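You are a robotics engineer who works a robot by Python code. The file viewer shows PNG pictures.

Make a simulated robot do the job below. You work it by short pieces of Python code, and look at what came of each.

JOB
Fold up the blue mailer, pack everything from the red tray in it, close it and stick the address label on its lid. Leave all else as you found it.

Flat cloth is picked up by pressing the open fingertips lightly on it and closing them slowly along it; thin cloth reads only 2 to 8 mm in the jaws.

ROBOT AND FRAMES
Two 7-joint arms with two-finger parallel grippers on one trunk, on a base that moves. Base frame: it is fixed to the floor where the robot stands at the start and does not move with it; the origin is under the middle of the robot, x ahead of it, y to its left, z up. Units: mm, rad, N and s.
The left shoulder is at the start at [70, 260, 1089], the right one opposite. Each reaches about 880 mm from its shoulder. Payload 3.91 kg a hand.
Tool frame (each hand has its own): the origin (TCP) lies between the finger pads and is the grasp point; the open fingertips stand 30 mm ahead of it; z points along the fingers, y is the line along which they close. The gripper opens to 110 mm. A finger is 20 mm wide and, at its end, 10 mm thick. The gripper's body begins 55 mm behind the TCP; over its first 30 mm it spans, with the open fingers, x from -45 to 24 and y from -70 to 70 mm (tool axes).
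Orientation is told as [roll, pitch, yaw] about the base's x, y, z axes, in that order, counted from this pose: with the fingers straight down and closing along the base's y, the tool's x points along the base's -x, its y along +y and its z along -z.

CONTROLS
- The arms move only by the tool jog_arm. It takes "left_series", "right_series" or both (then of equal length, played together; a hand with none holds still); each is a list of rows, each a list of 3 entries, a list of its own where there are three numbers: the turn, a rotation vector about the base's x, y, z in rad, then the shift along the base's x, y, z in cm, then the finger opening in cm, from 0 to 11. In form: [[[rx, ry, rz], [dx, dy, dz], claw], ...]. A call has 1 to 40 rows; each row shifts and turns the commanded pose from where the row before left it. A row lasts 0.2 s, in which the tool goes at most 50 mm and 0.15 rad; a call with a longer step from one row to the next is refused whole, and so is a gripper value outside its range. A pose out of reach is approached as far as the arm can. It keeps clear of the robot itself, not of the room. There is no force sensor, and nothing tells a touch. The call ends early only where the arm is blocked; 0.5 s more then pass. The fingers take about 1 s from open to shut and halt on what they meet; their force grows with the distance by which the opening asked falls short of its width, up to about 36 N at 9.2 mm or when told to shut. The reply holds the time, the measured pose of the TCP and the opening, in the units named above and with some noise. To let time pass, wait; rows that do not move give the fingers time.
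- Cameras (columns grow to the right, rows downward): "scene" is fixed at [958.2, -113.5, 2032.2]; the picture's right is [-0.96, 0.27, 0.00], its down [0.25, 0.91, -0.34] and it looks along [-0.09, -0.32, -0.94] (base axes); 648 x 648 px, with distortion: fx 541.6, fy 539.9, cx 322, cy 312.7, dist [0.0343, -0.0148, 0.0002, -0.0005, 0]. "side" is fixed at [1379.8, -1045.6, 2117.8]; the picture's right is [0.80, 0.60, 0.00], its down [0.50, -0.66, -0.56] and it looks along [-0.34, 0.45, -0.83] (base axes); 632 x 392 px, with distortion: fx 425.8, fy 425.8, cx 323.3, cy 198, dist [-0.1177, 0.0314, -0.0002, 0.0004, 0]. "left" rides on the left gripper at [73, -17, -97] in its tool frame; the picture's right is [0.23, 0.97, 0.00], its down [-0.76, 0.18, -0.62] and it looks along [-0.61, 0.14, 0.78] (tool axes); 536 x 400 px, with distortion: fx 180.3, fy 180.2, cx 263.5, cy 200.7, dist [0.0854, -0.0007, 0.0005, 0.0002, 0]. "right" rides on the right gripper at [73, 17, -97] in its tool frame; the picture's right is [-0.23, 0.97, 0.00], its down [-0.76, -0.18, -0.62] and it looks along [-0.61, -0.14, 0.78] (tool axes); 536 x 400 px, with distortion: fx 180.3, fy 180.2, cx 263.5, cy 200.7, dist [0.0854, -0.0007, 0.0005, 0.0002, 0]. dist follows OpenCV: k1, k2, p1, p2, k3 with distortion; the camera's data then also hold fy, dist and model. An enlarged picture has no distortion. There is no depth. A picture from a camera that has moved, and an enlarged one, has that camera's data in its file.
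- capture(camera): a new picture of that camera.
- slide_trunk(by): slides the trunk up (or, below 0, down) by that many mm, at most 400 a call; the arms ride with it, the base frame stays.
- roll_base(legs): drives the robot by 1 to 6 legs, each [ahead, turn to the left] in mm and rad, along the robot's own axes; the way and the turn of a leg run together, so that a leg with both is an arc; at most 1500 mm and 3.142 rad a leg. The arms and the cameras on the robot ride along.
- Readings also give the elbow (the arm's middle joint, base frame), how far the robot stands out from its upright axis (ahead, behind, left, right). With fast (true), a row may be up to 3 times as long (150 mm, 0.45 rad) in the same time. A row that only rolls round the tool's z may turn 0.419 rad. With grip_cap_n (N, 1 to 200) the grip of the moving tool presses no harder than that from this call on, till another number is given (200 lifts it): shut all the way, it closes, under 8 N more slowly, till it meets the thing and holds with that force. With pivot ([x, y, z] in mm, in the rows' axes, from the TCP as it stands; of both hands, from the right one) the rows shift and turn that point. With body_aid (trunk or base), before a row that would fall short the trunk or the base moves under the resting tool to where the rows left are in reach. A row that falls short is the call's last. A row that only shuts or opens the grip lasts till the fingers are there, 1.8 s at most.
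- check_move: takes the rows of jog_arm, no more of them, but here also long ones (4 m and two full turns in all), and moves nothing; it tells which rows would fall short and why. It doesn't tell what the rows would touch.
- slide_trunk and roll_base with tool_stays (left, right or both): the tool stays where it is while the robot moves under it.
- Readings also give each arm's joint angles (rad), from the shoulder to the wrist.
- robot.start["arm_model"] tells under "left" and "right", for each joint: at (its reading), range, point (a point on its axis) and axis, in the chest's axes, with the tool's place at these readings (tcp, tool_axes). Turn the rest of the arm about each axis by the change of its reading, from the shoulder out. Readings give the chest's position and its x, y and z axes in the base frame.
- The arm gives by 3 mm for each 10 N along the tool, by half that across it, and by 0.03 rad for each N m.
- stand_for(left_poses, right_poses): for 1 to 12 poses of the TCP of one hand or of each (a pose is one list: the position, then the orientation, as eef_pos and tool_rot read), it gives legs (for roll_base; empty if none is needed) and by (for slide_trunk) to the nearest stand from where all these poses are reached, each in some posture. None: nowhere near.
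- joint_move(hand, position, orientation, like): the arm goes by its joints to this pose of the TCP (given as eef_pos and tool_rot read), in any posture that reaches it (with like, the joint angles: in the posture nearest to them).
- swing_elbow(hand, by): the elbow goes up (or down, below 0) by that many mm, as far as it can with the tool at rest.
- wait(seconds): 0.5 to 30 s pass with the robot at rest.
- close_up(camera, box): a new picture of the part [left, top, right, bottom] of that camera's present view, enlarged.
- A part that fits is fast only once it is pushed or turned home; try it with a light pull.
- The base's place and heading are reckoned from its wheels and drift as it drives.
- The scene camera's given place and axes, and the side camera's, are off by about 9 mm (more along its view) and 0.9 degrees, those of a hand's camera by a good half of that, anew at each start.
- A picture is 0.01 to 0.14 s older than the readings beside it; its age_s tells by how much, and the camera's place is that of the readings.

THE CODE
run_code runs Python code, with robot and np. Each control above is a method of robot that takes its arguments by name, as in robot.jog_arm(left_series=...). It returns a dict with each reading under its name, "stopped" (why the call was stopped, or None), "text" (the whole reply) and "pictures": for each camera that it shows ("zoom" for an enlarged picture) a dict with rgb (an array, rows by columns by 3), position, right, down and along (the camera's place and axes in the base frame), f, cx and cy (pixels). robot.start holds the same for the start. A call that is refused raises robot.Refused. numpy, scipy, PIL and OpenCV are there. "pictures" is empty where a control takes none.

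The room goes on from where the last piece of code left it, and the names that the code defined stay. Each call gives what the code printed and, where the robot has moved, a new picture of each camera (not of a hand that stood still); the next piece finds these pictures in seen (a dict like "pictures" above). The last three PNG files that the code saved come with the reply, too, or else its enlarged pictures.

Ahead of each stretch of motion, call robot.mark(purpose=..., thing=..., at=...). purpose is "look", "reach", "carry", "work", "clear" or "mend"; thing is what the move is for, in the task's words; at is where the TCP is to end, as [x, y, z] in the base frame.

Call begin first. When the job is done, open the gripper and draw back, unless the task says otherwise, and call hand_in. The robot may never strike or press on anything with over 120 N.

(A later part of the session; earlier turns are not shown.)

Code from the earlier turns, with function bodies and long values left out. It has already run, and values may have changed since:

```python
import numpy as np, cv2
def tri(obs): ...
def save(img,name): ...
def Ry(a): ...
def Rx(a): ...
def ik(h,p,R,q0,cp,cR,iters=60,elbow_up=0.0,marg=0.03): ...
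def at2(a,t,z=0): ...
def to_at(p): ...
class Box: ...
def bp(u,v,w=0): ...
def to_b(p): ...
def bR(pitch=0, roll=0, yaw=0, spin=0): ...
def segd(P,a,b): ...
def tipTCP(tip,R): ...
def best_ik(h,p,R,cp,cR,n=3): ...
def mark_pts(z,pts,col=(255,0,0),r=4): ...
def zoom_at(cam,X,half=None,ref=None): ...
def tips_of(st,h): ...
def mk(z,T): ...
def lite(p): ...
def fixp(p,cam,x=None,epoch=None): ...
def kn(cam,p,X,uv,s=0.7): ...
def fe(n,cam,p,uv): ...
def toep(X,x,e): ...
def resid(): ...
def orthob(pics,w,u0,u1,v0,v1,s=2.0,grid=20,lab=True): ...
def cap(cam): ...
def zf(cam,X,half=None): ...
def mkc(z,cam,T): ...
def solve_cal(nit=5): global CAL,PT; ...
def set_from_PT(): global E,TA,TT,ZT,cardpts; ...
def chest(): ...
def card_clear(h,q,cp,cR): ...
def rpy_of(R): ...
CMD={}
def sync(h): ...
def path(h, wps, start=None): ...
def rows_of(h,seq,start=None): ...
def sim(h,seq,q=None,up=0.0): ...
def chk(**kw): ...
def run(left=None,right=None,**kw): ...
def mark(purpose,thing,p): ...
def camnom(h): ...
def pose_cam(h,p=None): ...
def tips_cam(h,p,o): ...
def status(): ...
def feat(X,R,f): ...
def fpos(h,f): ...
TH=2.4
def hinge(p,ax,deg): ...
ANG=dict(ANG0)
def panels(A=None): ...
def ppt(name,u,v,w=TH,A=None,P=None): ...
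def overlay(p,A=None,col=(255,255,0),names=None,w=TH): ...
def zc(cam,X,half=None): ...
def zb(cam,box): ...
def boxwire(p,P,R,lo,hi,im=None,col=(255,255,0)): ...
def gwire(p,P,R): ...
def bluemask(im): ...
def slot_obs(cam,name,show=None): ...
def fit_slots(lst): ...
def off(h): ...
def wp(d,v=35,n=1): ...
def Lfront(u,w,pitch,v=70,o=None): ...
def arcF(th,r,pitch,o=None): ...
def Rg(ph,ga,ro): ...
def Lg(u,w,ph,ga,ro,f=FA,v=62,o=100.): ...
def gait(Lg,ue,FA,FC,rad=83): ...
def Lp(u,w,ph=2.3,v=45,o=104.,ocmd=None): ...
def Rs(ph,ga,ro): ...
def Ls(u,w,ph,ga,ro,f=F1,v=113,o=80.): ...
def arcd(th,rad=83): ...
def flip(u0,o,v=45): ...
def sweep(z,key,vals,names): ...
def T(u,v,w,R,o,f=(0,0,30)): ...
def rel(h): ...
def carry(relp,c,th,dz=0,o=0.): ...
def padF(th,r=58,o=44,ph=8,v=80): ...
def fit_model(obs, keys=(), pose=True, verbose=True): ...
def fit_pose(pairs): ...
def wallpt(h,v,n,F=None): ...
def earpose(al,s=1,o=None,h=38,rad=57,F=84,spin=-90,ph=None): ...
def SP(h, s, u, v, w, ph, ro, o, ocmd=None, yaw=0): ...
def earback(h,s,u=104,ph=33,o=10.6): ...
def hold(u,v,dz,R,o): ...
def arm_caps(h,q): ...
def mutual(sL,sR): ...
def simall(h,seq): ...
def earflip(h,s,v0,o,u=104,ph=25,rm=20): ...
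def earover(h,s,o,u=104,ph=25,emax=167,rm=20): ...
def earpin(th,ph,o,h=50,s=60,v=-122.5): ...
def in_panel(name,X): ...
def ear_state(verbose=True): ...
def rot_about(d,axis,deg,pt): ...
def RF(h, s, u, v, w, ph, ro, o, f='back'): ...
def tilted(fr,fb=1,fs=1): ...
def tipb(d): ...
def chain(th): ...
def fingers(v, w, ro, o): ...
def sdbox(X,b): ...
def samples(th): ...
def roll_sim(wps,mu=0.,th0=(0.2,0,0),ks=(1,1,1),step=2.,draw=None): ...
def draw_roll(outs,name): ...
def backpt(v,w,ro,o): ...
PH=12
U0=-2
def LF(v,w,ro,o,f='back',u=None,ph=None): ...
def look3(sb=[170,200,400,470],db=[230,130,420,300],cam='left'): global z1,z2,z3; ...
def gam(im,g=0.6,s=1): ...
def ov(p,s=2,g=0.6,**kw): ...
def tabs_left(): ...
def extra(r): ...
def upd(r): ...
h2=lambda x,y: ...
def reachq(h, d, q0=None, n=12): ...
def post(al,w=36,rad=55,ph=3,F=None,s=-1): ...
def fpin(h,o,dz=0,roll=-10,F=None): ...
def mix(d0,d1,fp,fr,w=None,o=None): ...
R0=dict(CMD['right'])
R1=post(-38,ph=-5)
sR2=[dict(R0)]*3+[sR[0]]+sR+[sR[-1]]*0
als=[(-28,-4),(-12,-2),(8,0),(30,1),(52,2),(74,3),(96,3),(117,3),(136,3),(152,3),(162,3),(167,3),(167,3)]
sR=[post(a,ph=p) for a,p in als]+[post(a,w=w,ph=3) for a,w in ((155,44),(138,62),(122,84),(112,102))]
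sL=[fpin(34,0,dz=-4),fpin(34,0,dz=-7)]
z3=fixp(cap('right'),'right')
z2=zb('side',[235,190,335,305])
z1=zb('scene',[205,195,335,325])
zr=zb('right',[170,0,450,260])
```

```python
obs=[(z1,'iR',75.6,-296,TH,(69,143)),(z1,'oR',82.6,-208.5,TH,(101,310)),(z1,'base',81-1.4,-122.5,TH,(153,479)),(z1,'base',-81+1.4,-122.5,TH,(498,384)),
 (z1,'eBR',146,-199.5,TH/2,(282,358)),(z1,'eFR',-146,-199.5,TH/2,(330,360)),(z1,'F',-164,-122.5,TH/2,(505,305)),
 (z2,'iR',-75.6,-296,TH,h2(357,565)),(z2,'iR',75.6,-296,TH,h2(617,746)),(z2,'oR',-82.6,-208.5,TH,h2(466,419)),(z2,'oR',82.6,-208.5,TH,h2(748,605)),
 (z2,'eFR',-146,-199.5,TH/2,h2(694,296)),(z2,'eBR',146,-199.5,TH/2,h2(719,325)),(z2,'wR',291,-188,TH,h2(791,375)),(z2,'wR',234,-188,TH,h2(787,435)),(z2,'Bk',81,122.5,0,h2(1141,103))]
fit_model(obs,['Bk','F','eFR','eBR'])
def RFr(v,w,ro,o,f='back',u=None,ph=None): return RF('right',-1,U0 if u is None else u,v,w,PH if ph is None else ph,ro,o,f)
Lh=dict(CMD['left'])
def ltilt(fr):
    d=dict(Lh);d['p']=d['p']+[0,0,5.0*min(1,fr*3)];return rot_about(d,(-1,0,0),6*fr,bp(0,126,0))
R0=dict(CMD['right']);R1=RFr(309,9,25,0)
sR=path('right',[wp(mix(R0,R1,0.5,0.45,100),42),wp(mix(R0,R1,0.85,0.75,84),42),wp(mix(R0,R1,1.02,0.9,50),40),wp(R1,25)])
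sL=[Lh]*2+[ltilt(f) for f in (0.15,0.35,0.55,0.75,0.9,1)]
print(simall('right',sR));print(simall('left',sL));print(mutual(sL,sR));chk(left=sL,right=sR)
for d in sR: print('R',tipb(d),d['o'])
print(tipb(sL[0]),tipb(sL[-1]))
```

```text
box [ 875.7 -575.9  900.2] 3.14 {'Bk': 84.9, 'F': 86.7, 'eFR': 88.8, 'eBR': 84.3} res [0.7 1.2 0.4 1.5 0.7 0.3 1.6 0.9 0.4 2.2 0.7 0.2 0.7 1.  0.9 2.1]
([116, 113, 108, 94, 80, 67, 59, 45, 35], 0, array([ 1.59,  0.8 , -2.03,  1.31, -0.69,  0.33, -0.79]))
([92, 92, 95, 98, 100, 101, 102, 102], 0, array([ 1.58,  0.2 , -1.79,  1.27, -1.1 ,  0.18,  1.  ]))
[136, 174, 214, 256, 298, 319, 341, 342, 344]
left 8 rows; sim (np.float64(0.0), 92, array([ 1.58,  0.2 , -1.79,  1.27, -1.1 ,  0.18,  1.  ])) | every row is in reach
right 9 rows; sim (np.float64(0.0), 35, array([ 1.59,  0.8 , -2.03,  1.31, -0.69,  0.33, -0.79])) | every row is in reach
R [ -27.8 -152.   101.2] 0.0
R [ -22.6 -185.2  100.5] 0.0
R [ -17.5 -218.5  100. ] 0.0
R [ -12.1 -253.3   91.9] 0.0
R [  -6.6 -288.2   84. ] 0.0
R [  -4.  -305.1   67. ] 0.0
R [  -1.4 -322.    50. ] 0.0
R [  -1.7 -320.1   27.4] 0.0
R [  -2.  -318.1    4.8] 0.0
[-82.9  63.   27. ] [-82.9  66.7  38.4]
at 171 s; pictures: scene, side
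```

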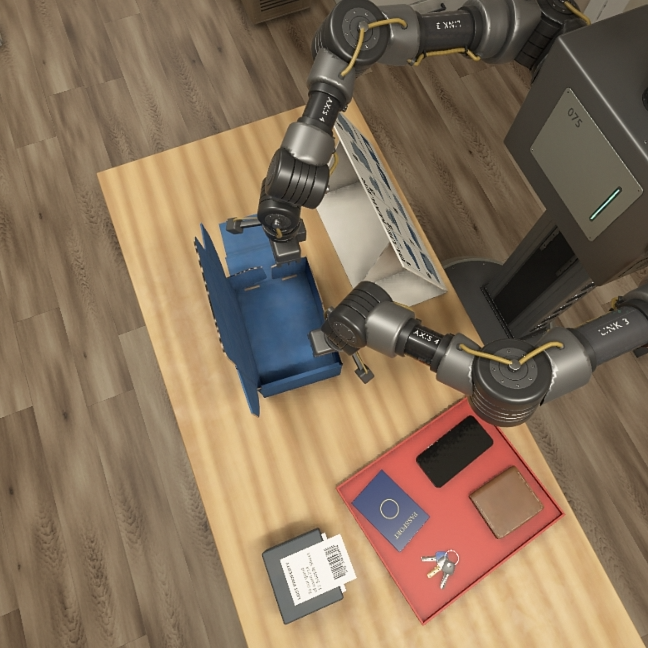

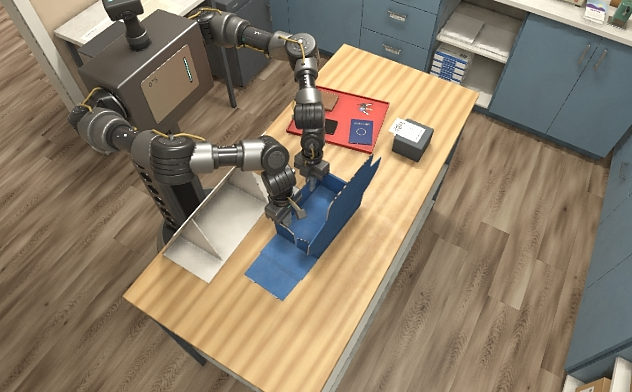

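```python
R1=RFr(308,17,25,0)
sR=path('right',[wp(mix(R0,R1,0.5,0.45,100),42),wp(mix(R0,R1,0.85,0.75,86),42),wp(mix(R0,R1,1.03,0.9,52),40),wp(R1,25)])
mark('reach','blue mailer right side wall',R1['p'])
r=run(left=sL,right=sR);status()
zs=zb('scene',[205,190,315,300]);zd=zb('side',[235,225,325,305]);zr=zb('right',[30,20,280,270])
save(zs['rgb'],'a.png');save(zd['rgb'],'b.png');save(zr['rgb'],'c.png')
```

```text
left tip(box) [-83.4  69.4  39.3] meas-cmd [-0.6  2.7  0.9] [-0.    -0.    -0.003] open 2.6 q [ 1.59  0.21 -1.78  1.29 -1.11  0.18  1.  ] card 103
right tip(box) [  -1.5 -318.9   12.5] meas-cmd [ 0.6 -1.9 -0.3] [ 0.004 -0.002  0.003] open 0.0 q [ 1.61  0.8  -2.04  1.32 -0.69  0.33 -0.77] card 40
t 173.4 chest [274.1, -523.8, 1269.5]
at 173 s; pictures: scene, right, left, side, a.png, b.png, c.png
```

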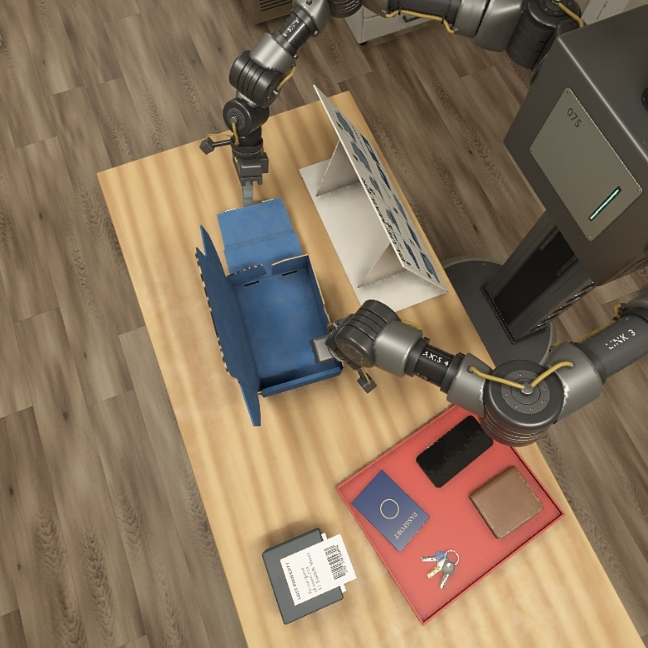

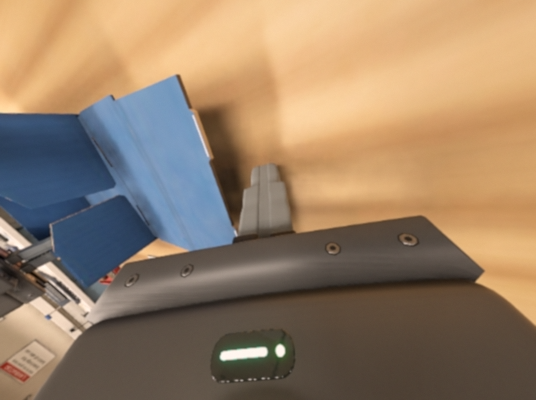

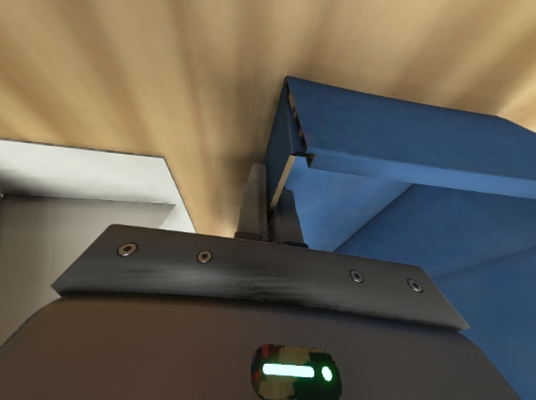

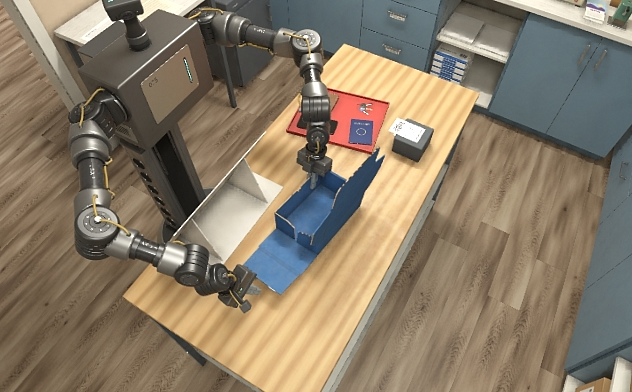

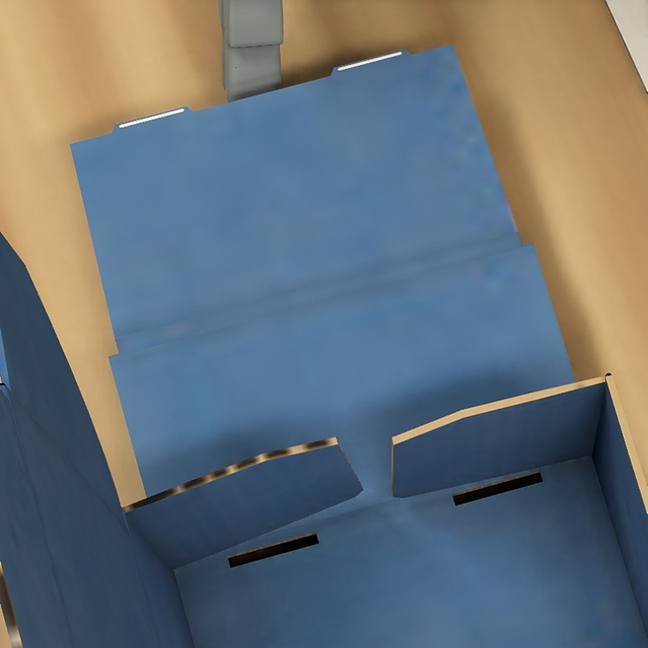

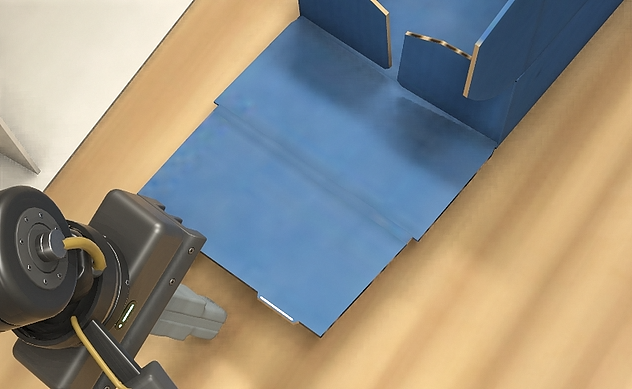

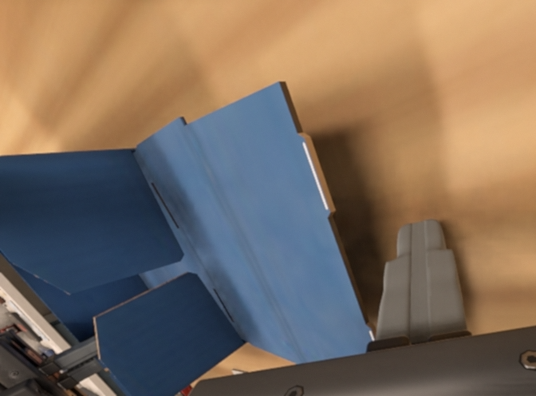

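```python
for nm,obs in dict(tipB=[(zs,(70,144)),(zd,(320,335)),(zr,(279,82))],tipF=[(zs,(453,44)),(zd,(138,192))],shB=[(zs,(108,357)),(zd,(418,239)),(zr,(181,117))],shF=[(zs,(533,243)),(zd,(214,102))]).items():
    X,e=tri(obs);print(nm,to_b(X).round(1),e)
pts=[(297,16,25,0),(288,19,25,0),(284,21,25,0),(281,25,25,0),(278,33,25,0),(273,46,25,0),(260,69,25,0),(242,90,25,0),(218,110,25,0),(194,122,24,20),(166,133,22,40),(145,136,20,55),(125,137,18,66),(104,133,16,70),(84,126,15,70)]
sR=path('right',[wp(RFr(*p),45) for p in pts])
sL=[ltilt(f) for f in (1,1,0.75,0.5,0.25,0)]
print(simall('right',sR));print(mutual(sL,sR));chk(right=sR)
def closing(F,VO=127.5):
    pts=[F(80,110,15,70,'pad'),F(70,97,15,70,'pad'),F(68,85,14,63,'pad'),F(VO,57,9,60,'out'),F(VO,46,4,57,'out'),F(VO,38,0,53,'out')]
    pts+=[F(VO+dv,w,ro,o,'out',ph=ph,u=u) for dv,w,ro,o,ph,u in ((0,36,0,45,13,0),(0.3,34,-0.5,37,14,2),(0.8,31,-1,29,16,4),(1.3,28,-2,22,18,6),(2,25,-3,16,20,8))]
    pts+=[F(124.6+9.5/2,22,-3.7,9.5,'out',ph=20,u=8)]
    return pts
s2=path('right',[wp(d,45) for d in closing(RFr)],start=sR[-1])
print(simall('right',sR+s2+[RFr(129,-8,-3.7,9.5,'out',ph=20,u=8)]));print(mutual(sL,sR+s2)[15:])
```

```text
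tipB [  71.7 -295.3   44.6] [1.2, 1.0, 1.3]
tipF [ -76.7 -289.5   54.2] [1.5, 1.5]
shB [  79.5 -208.7   34.7] [1.5, 1.2, 1.5]
shF [ -85.1 -208.2   37.1] [0.3, 0.3]
([33, 31, 31, 32, 35, 42, 54, 68, 83, 92, 103, 109, 114, 116, 114], 0, array([ 1.81,  0.39, -1.97,  1.4 , -0.98,  0.18, -0.37]))
[331, 322, 314, 307, 301, 293, 282, 268, 249, 231, 204, 185, 167, 148, 130]
right 15 rows; sim (np.float64(0.0), 31, array([ 1.81,  0.39, -1.97,  1.4 , -0.98,  0.18, -0.37])) | every row is in reach
([33, 31, 31, 32, 35, 42, 54, 68, 83, 92, 103, 109, 114, 116, 114, 105, 96, 90, 86, 80, 75, 73, 71, 68, 63, 59, 57, 38], 0, array([ 1.65,  0.14, -2.16,  1.25, -0.99, -0.11, -0.32]))
[120, 113, 103, 90, 80, 74, 77, 80, 82, 83, 85, 87]
at 173 s; pictures: scene, side
```

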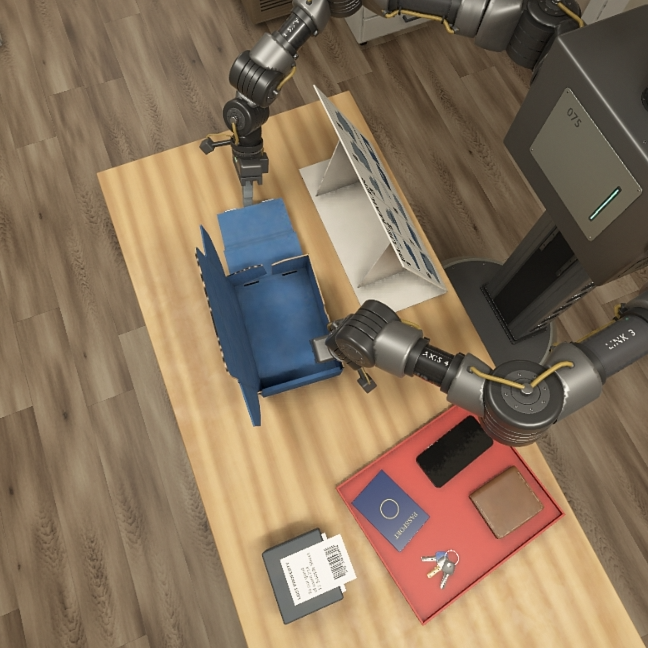

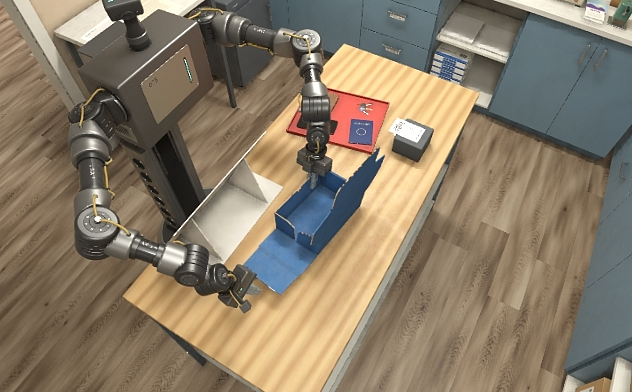

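```python
pts[:5]=[(297,19,25,0),(288,22,25,0),(284,24,25,0),(280,28,25,0),(277,35,25,0)]
sR=path('right',[wp(RFr(*p),45) for p in pts])
mark('work','blue mailer right side wall',sR[-1]['p'])
r=run(left=sL,right=sR);status()
ANG.update(oR=90,sR=28,iR=16,eFR=90,eBR=90)
z1=zb('scene',[190,195,390,420]);z2=zb('side',[230,135,400,305]);z3=zb('right',[50,20,340,280])
save(overlay(z1,w=TH/2),'a.png');save(overlay(z2,w=TH/2),'b.png');save(overlay(z3,w=0,names=['oR','sR','iR','F','Bk']),'c.png')
```

```text
left tip(box) [-83.8  67.3  31.6] meas-cmd [-1.3  4.1  4.6] [ 0.002 -0.005  0.006] open 2.6 q [ 1.6   0.13 -1.82  1.24 -1.16  0.14  1.03] card 93
right tip(box) [  -1.  -127.4  114.4] meas-cmd [ 0.8  0.2 -0. ] [-0.001 -0.005 -0.004] open 70.1 q [ 1.8   0.39 -1.96  1.39 -0.98  0.18 -0.38] card 113
t 176.9 chest [273.7, -522.8, 1269.0]
at 177 s; pictures: scene, right, left, side, a.png, b.png, c.png
```

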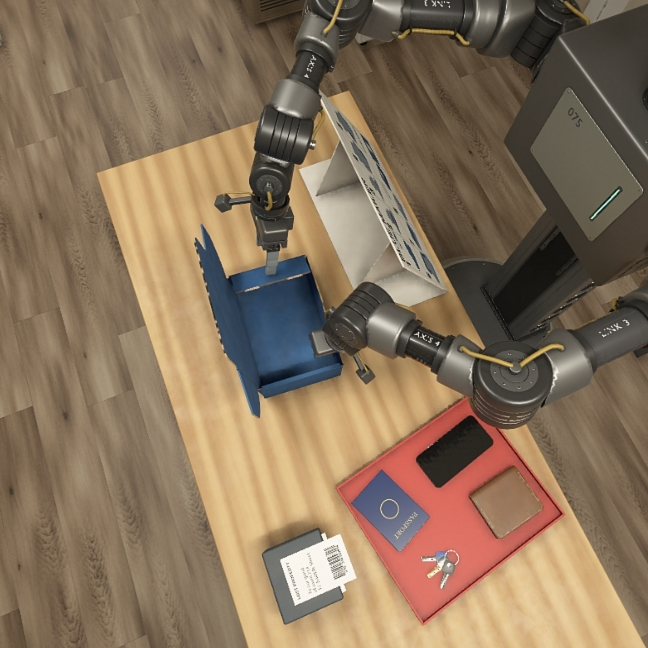

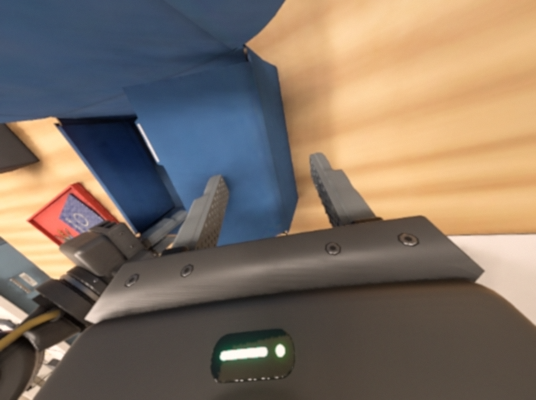

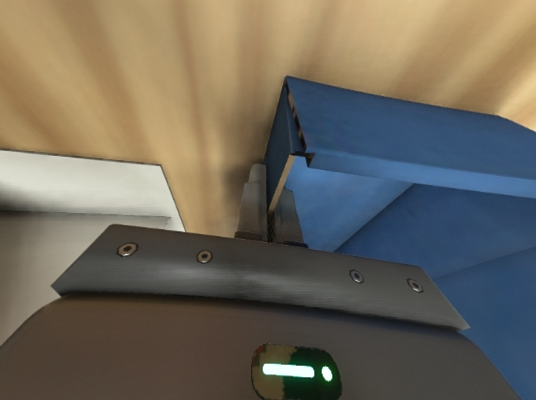

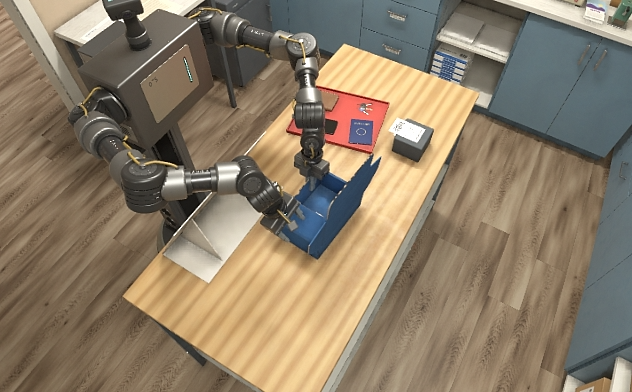

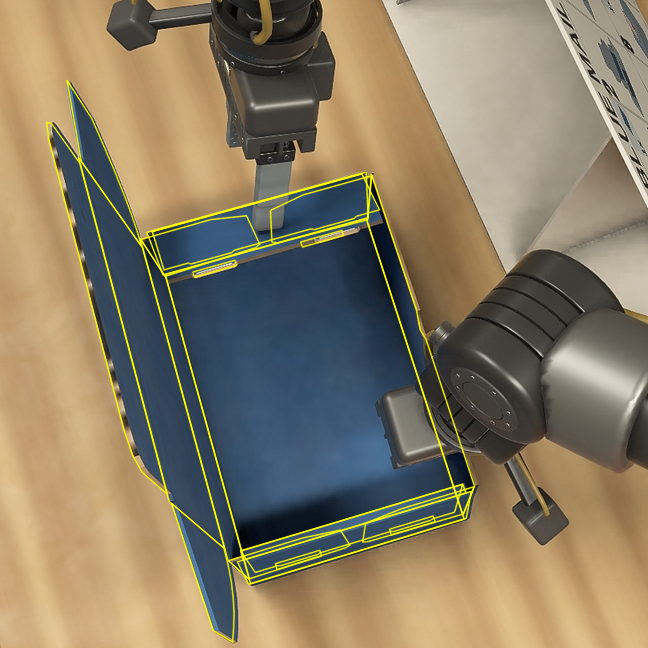

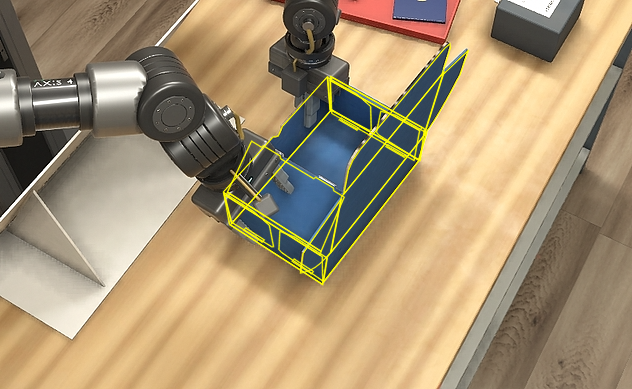

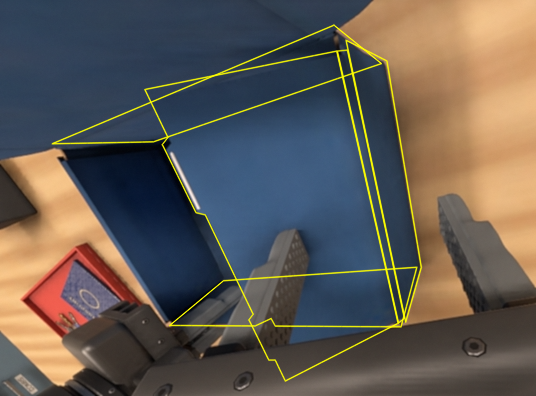

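```python
p2=closing(RFr)[:-1]+[RFr(124.4+5,23,-3.7,10,'out',ph=20,u=8),RFr(124.2+3,22,-3.7,6,'out',ph=20,u=8),RFr(124.2+3,22,-3.7,6,'out',ph=20,u=8)]
sR=path('right',[wp(d,45) for d in p2])
mark('work','blue mailer right inner wall',sR[-1]['p'])
r=run(right=sR);status()
ANG.update(oR=90,sR=65,iR=115)
def tabs_right():
    zs=zb('scene',[232,255,312,315]);save(gam(zs['rgb'],.6,1.5),'a.png')
    zl=zb('right',[160,0,320,260]);save(gam(zl['rgb'],0.6,2),'b.png')
    return zs
zs=tabs_right()
```

```text
left tip(box) [-84.6  66.5  32. ] meas-cmd [-2.2  3.3  4.9] [ 0.003 -0.01   0.008] open 2.6 q [ 1.61  0.13 -1.84  1.24 -1.15  0.15  1.04] card 91
right tip(box) [   5.4 -119.6   32.7] meas-cmd [-2.6  3.1 11. ] [0.048 0.008 0.006] open 14.9 q [ 1.72  0.18 -2.14  1.32 -0.99 -0.05 -0.3 ] card 64
t 180.1 chest [271.4, -523.3, 1268.2]
at 180 s; pictures: scene, right, side, a.png, b.png
```

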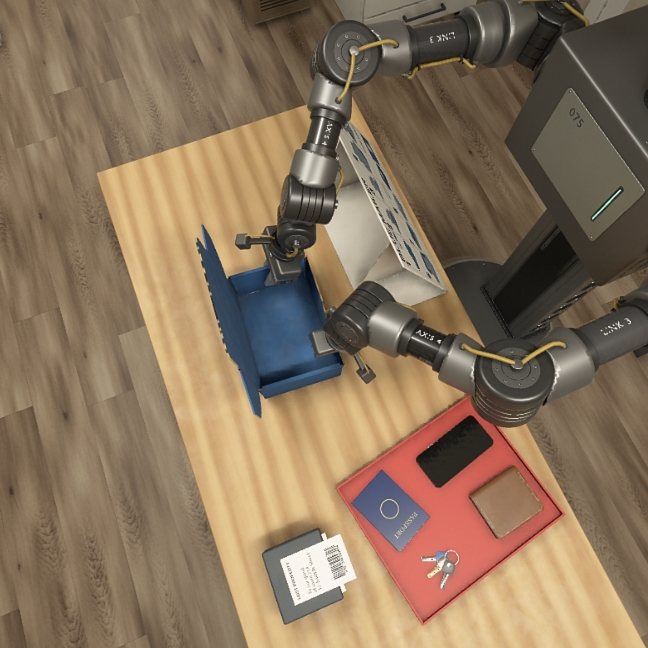

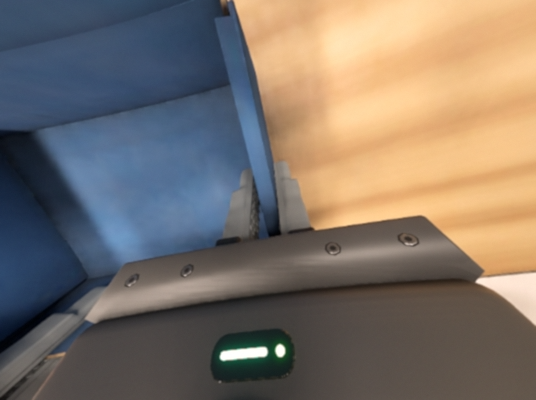

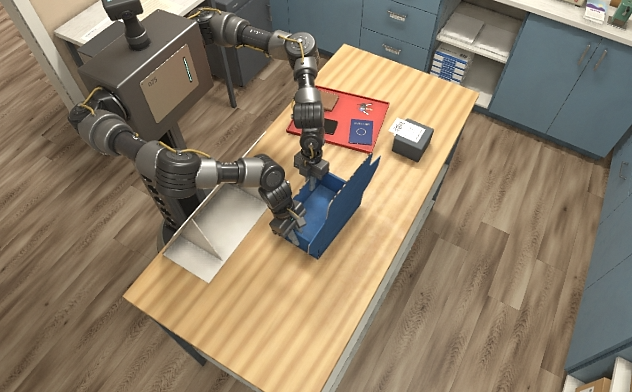

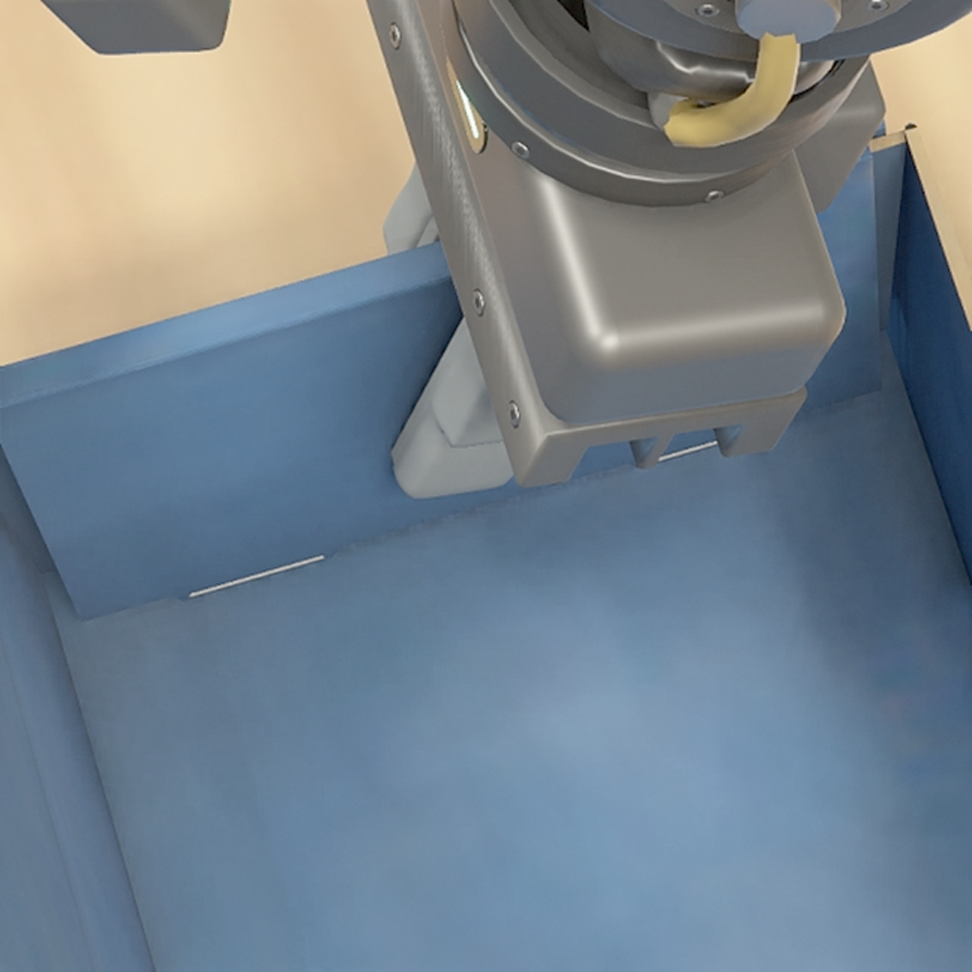

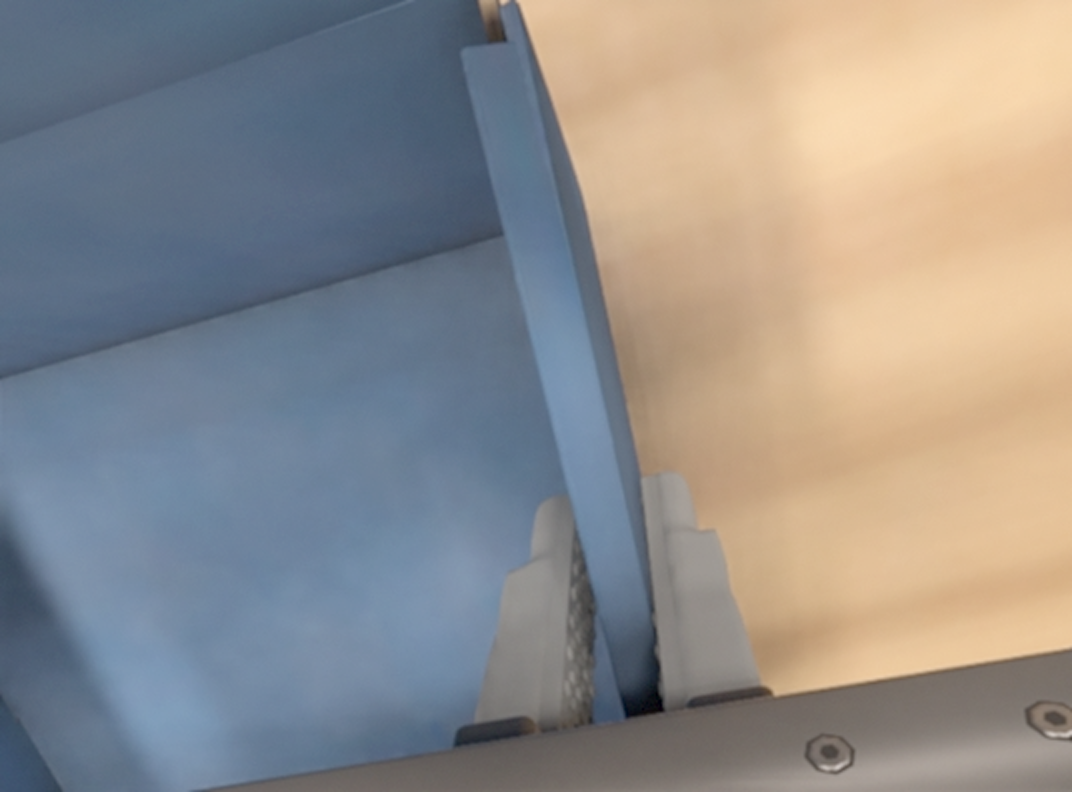

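```python
sR=[RFr(124+3,w,-3.5,6,'out',ph=20,u=7) for w in (27,32,33)]
mark('mend','blue mailer right inner wall',sR[-1]['p'])
r=run(right=sR);status()
zs=tabs_right()
```

```text
left tip(box) [-82.6  64.7  33.8] meas-cmd [-0.1  1.8  6.7] [-0.004 -0.009  0.008] open 2.6 q [ 1.61  0.14 -1.84  1.25 -1.14  0.15  1.04] card 92
right tip(box) [   7.5 -125.5   34.4] meas-cmd [ 0.6 -2.   1.6] [0.02  0.003 0.001] open 10.0 q [ 1.73  0.17 -2.14  1.32 -1.01 -0.06 -0.29] card 65
t 181.2 chest [272.4, -524.2, 1268.6]
at 181 s; pictures: scene, right, side, a.png, b.png
```

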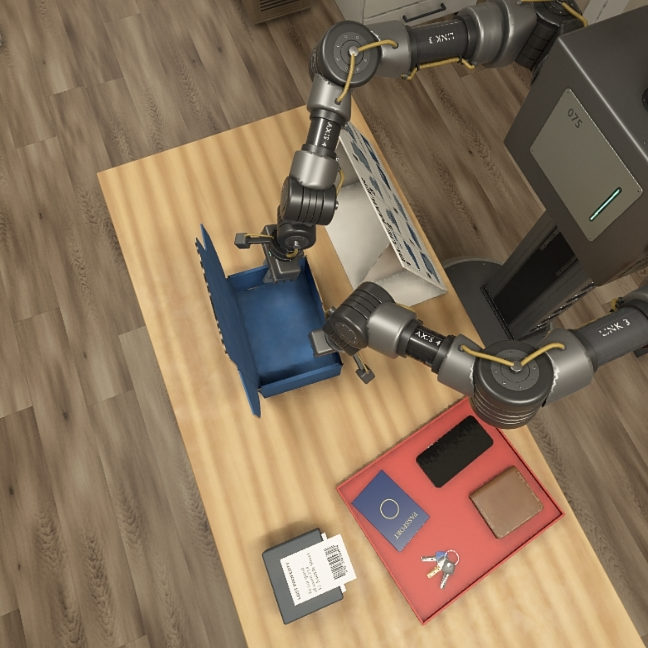

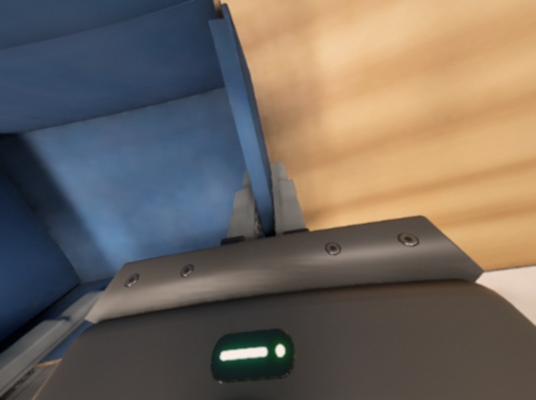

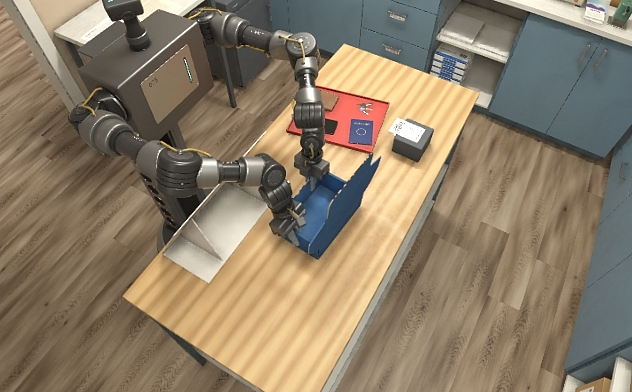

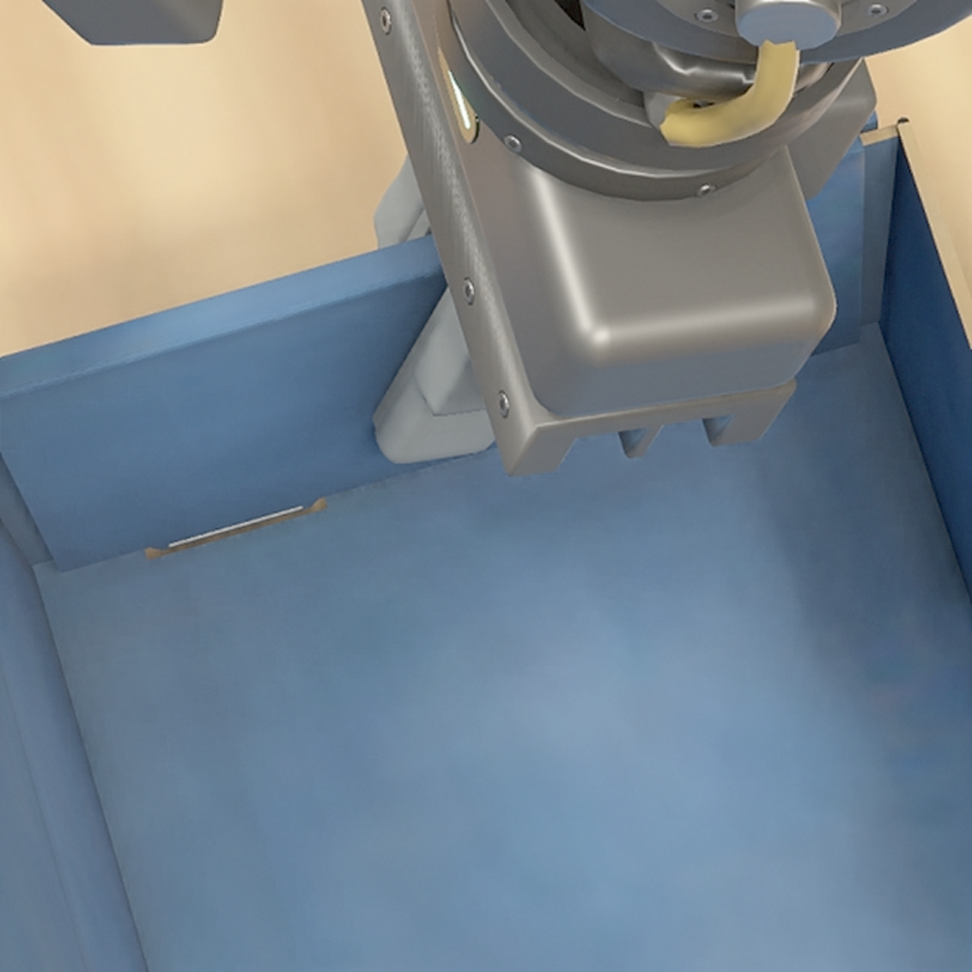

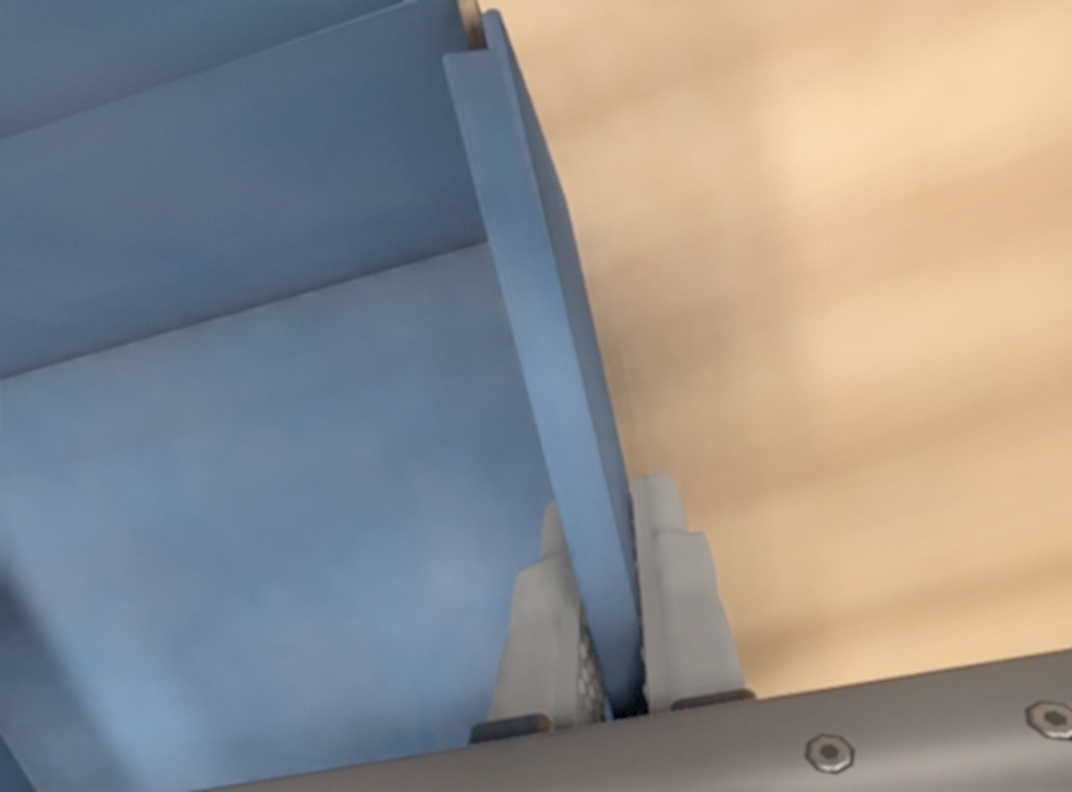

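```python
sR=[RFr(124.6+3,w,-3.8,6,'out',ph=20,u=7) for w in (28,22,16,10,4,-1,-5,-8)]
mark('work','blue mailer right inner wall',sR[-1]['p'])
r=run(right=sR,grip_cap_n=10);status()
zs=zb('scene',[232,255,312,315]);save(gam(zs['rgb'],.6,1.5),'c.png')
d=dict(CMD['right']);d['o']=20.;d['p']=d['p']+[0,0,1.5]
r=run(right=[d,d],grip_cap_n=200);status()
zs=tabs_right()
```

```text
left tip(box) [-83.7  65.3  31.7] meas-cmd [-1.3  2.1  4.6] [ 0.003 -0.013  0.01 ] open 2.6 q [ 1.61  0.13 -1.84  1.24 -1.14  0.15  1.04] card 90
right tip(box) [   5.3 -125.4   12.9] meas-cmd [-0.7 -1.6 21.5] [0.026 0.034 0.001] open 11.6 q [ 1.68  0.16 -2.15  1.26 -1.   -0.04 -0.33] card 51
t 183.1 chest [269.1, -524.3, 1267.8]
left tip(box) [-83.6  64.4  32.7] meas-cmd [-1.2  1.3  5.7] [ 0.001 -0.013  0.011] open 2.6 q [ 1.61  0.13 -1.84  1.24 -1.14  0.15  1.04] card 89
right tip(box) [   3.5 -125.3   10.8] meas-cmd [-2.  -1.1 18. ] [0.006 0.05  0.001] open 20.4 q [ 1.68  0.14 -2.16  1.23 -1.01 -0.01 -0.34] card 51
t 184.2 chest [269.4, -524.4, 1267.5]
at 184 s; pictures: scene, right, side, c.png, a.png, b.png
```

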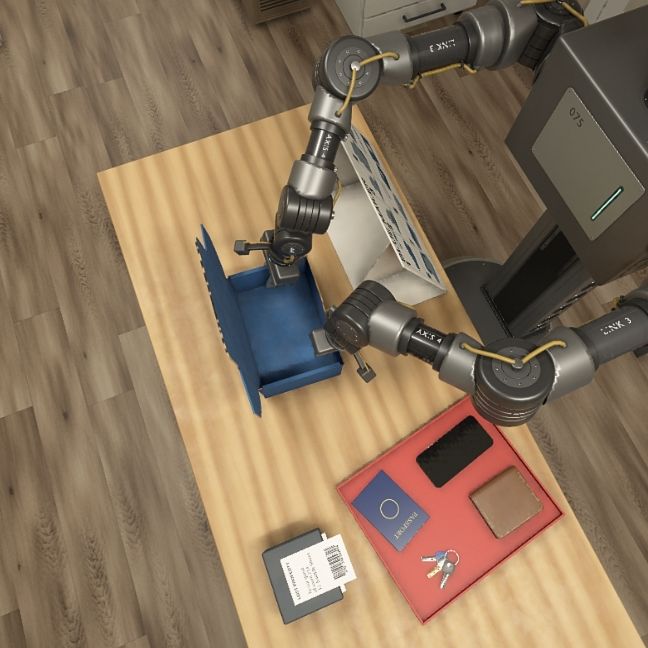

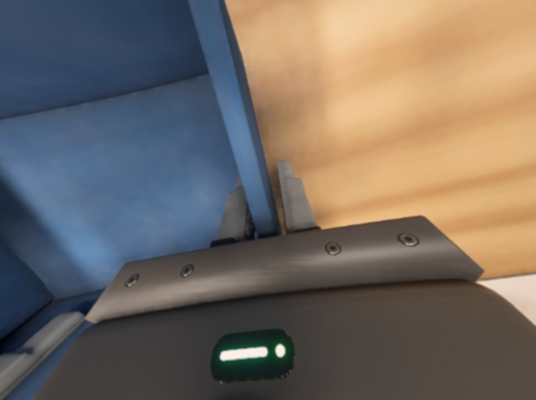

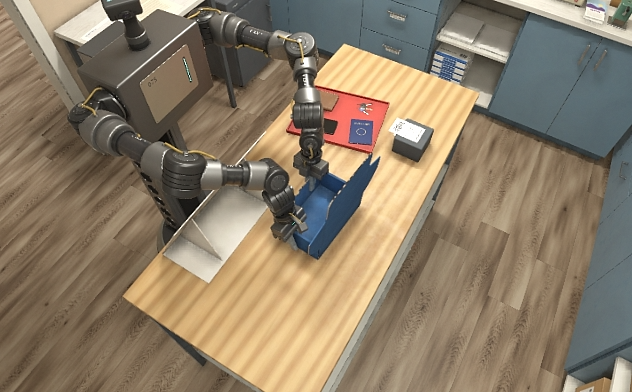

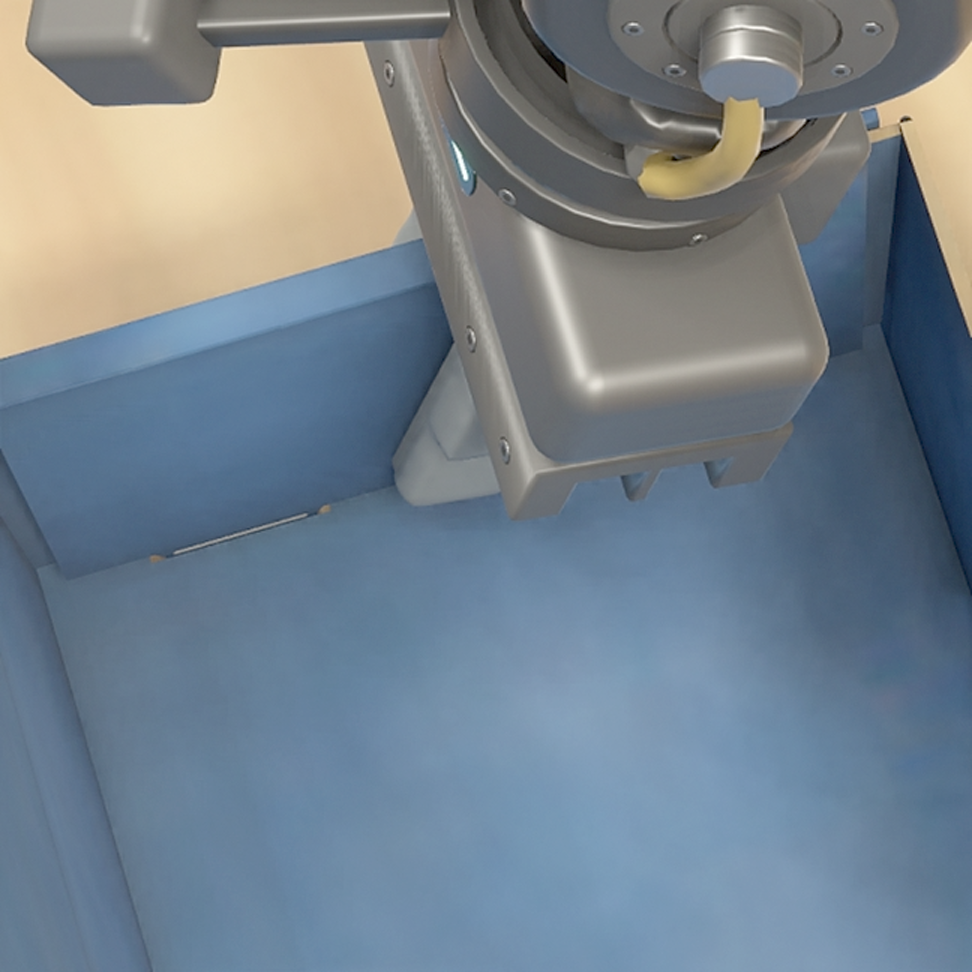

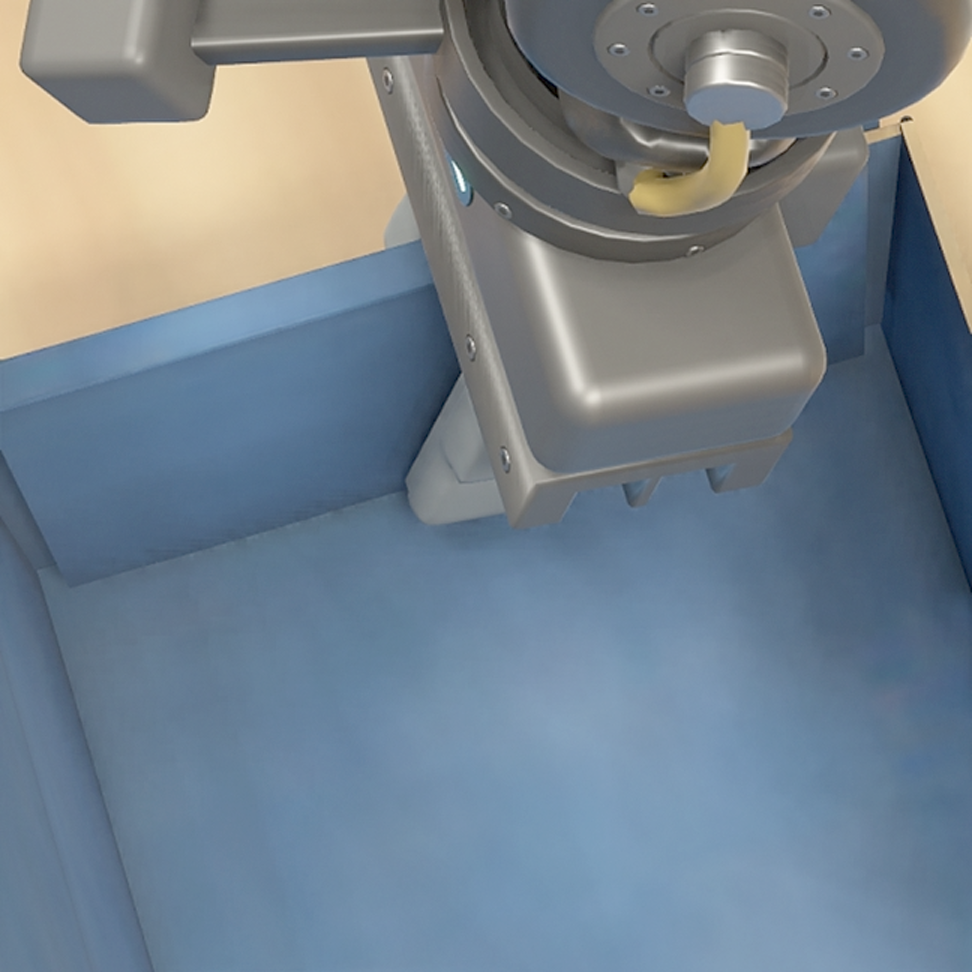

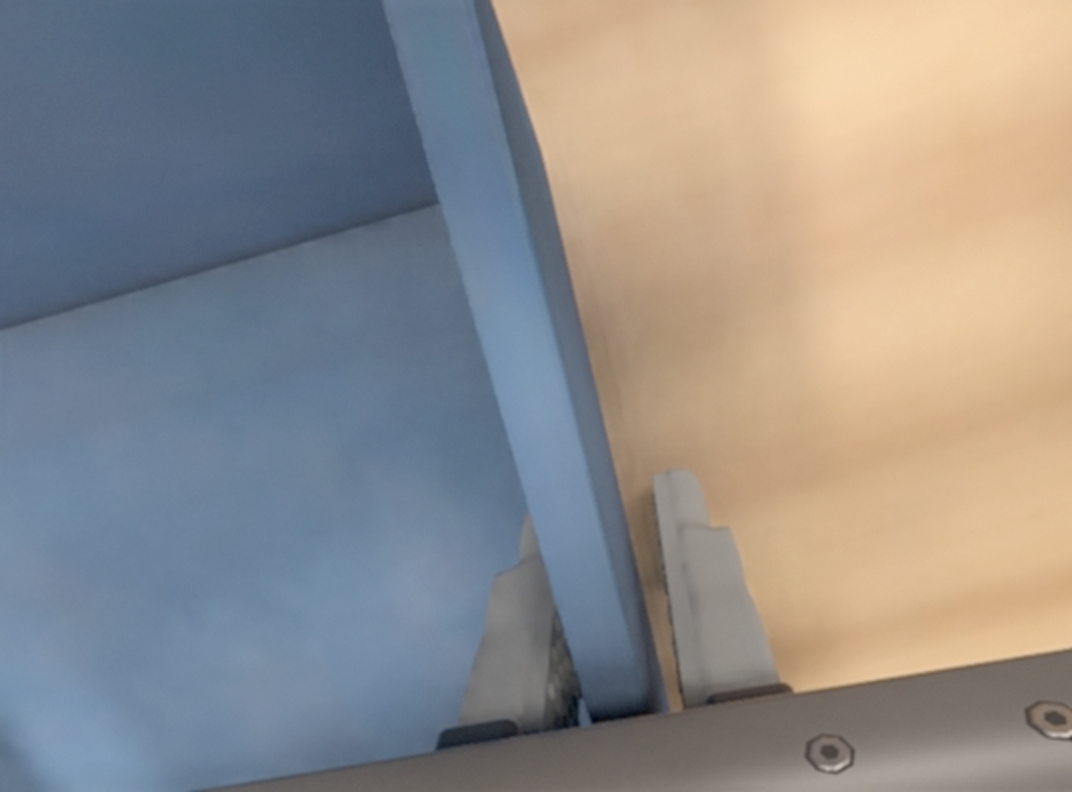

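```python
ANG.update(oR=90,sR=90,iR=90,Bk=87,F=87.5)
zt=zb('scene',[330,385,575,630]);save(cv2.resize(zt['rgb'],None,fx=1.5,fy=1.5,interpolation=cv2.INTER_CUBIC),'a.png')
zu=zb('side',[280,80,400,155]);save(cv2.resize(zu['rgb'],None,fx=2,fy=2,interpolation=cv2.INTER_CUBIC),'b.png')
print({k:(to_at(v).round(1) if np.ndim(v)==1 and len(v)==3 else v) for k,v in PT.items()})
```

```text
{'bRb': array([ 931.3, -872.5,  902.3]), 'bRf': array([ 784.1, -838.9,  902.3]), 'bRb2': array([ 957.3, -789.3,  902.3]), 'bRf2': array([ 796.2, -752.8,  902.2]), 'sRb': array([ 938.8, -692.8,  902.3]), 'sRf': array([ 854.7, -673.7,  902.3]), 'bLb': array([1062. , -294.9,  902.3]), 'bLf': array([ 914.7, -261.3,  902.3]), 'bLb2': array([1049.8, -381.7,  902.2]), 'bLf2': array([ 888.7, -344.7,  902.2]), 'sLb': array([ 991.3, -460.7,  902.1]), 'sLf': array([ 907.3, -441.4,  902.2]), 'lab0': array([1040.1, -164.4,  975.7]), 'lab1': array([1040.2,  -88.4,  976.3]), 'lab2': array([926.5, -86.4, 973.1]), 'lab3': array([ 925.6, -163.2,  973.6]), 'p0': array([ 802.8, -235.3,  910.8]), 'p1': array([ 882.6, -200.1,  911. ]), 'p2': array([833.1, -87.1, 910.9]), 'p3': array([ 753.7, -122.1,  911. ]), 't0': array([ 567.2, -302.1,  915.6]), 't1': array([ 900. , -236.9,  915.2]), 't2': array([845.8,  36.3, 915.6]), 't3': array([513.6, -28.7, 915.4]), 'cTR': array([ 657.6, -947.5, 1163.2]), 'cTL': array([ 661. , -526.5, 1163.2]), 'cBR': array([ 698.2, -945.5,  903.6]), 'cBL': array([ 700.9, -528.1,  903.6])}
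at 184 s; pictures: a.png, b.png
```

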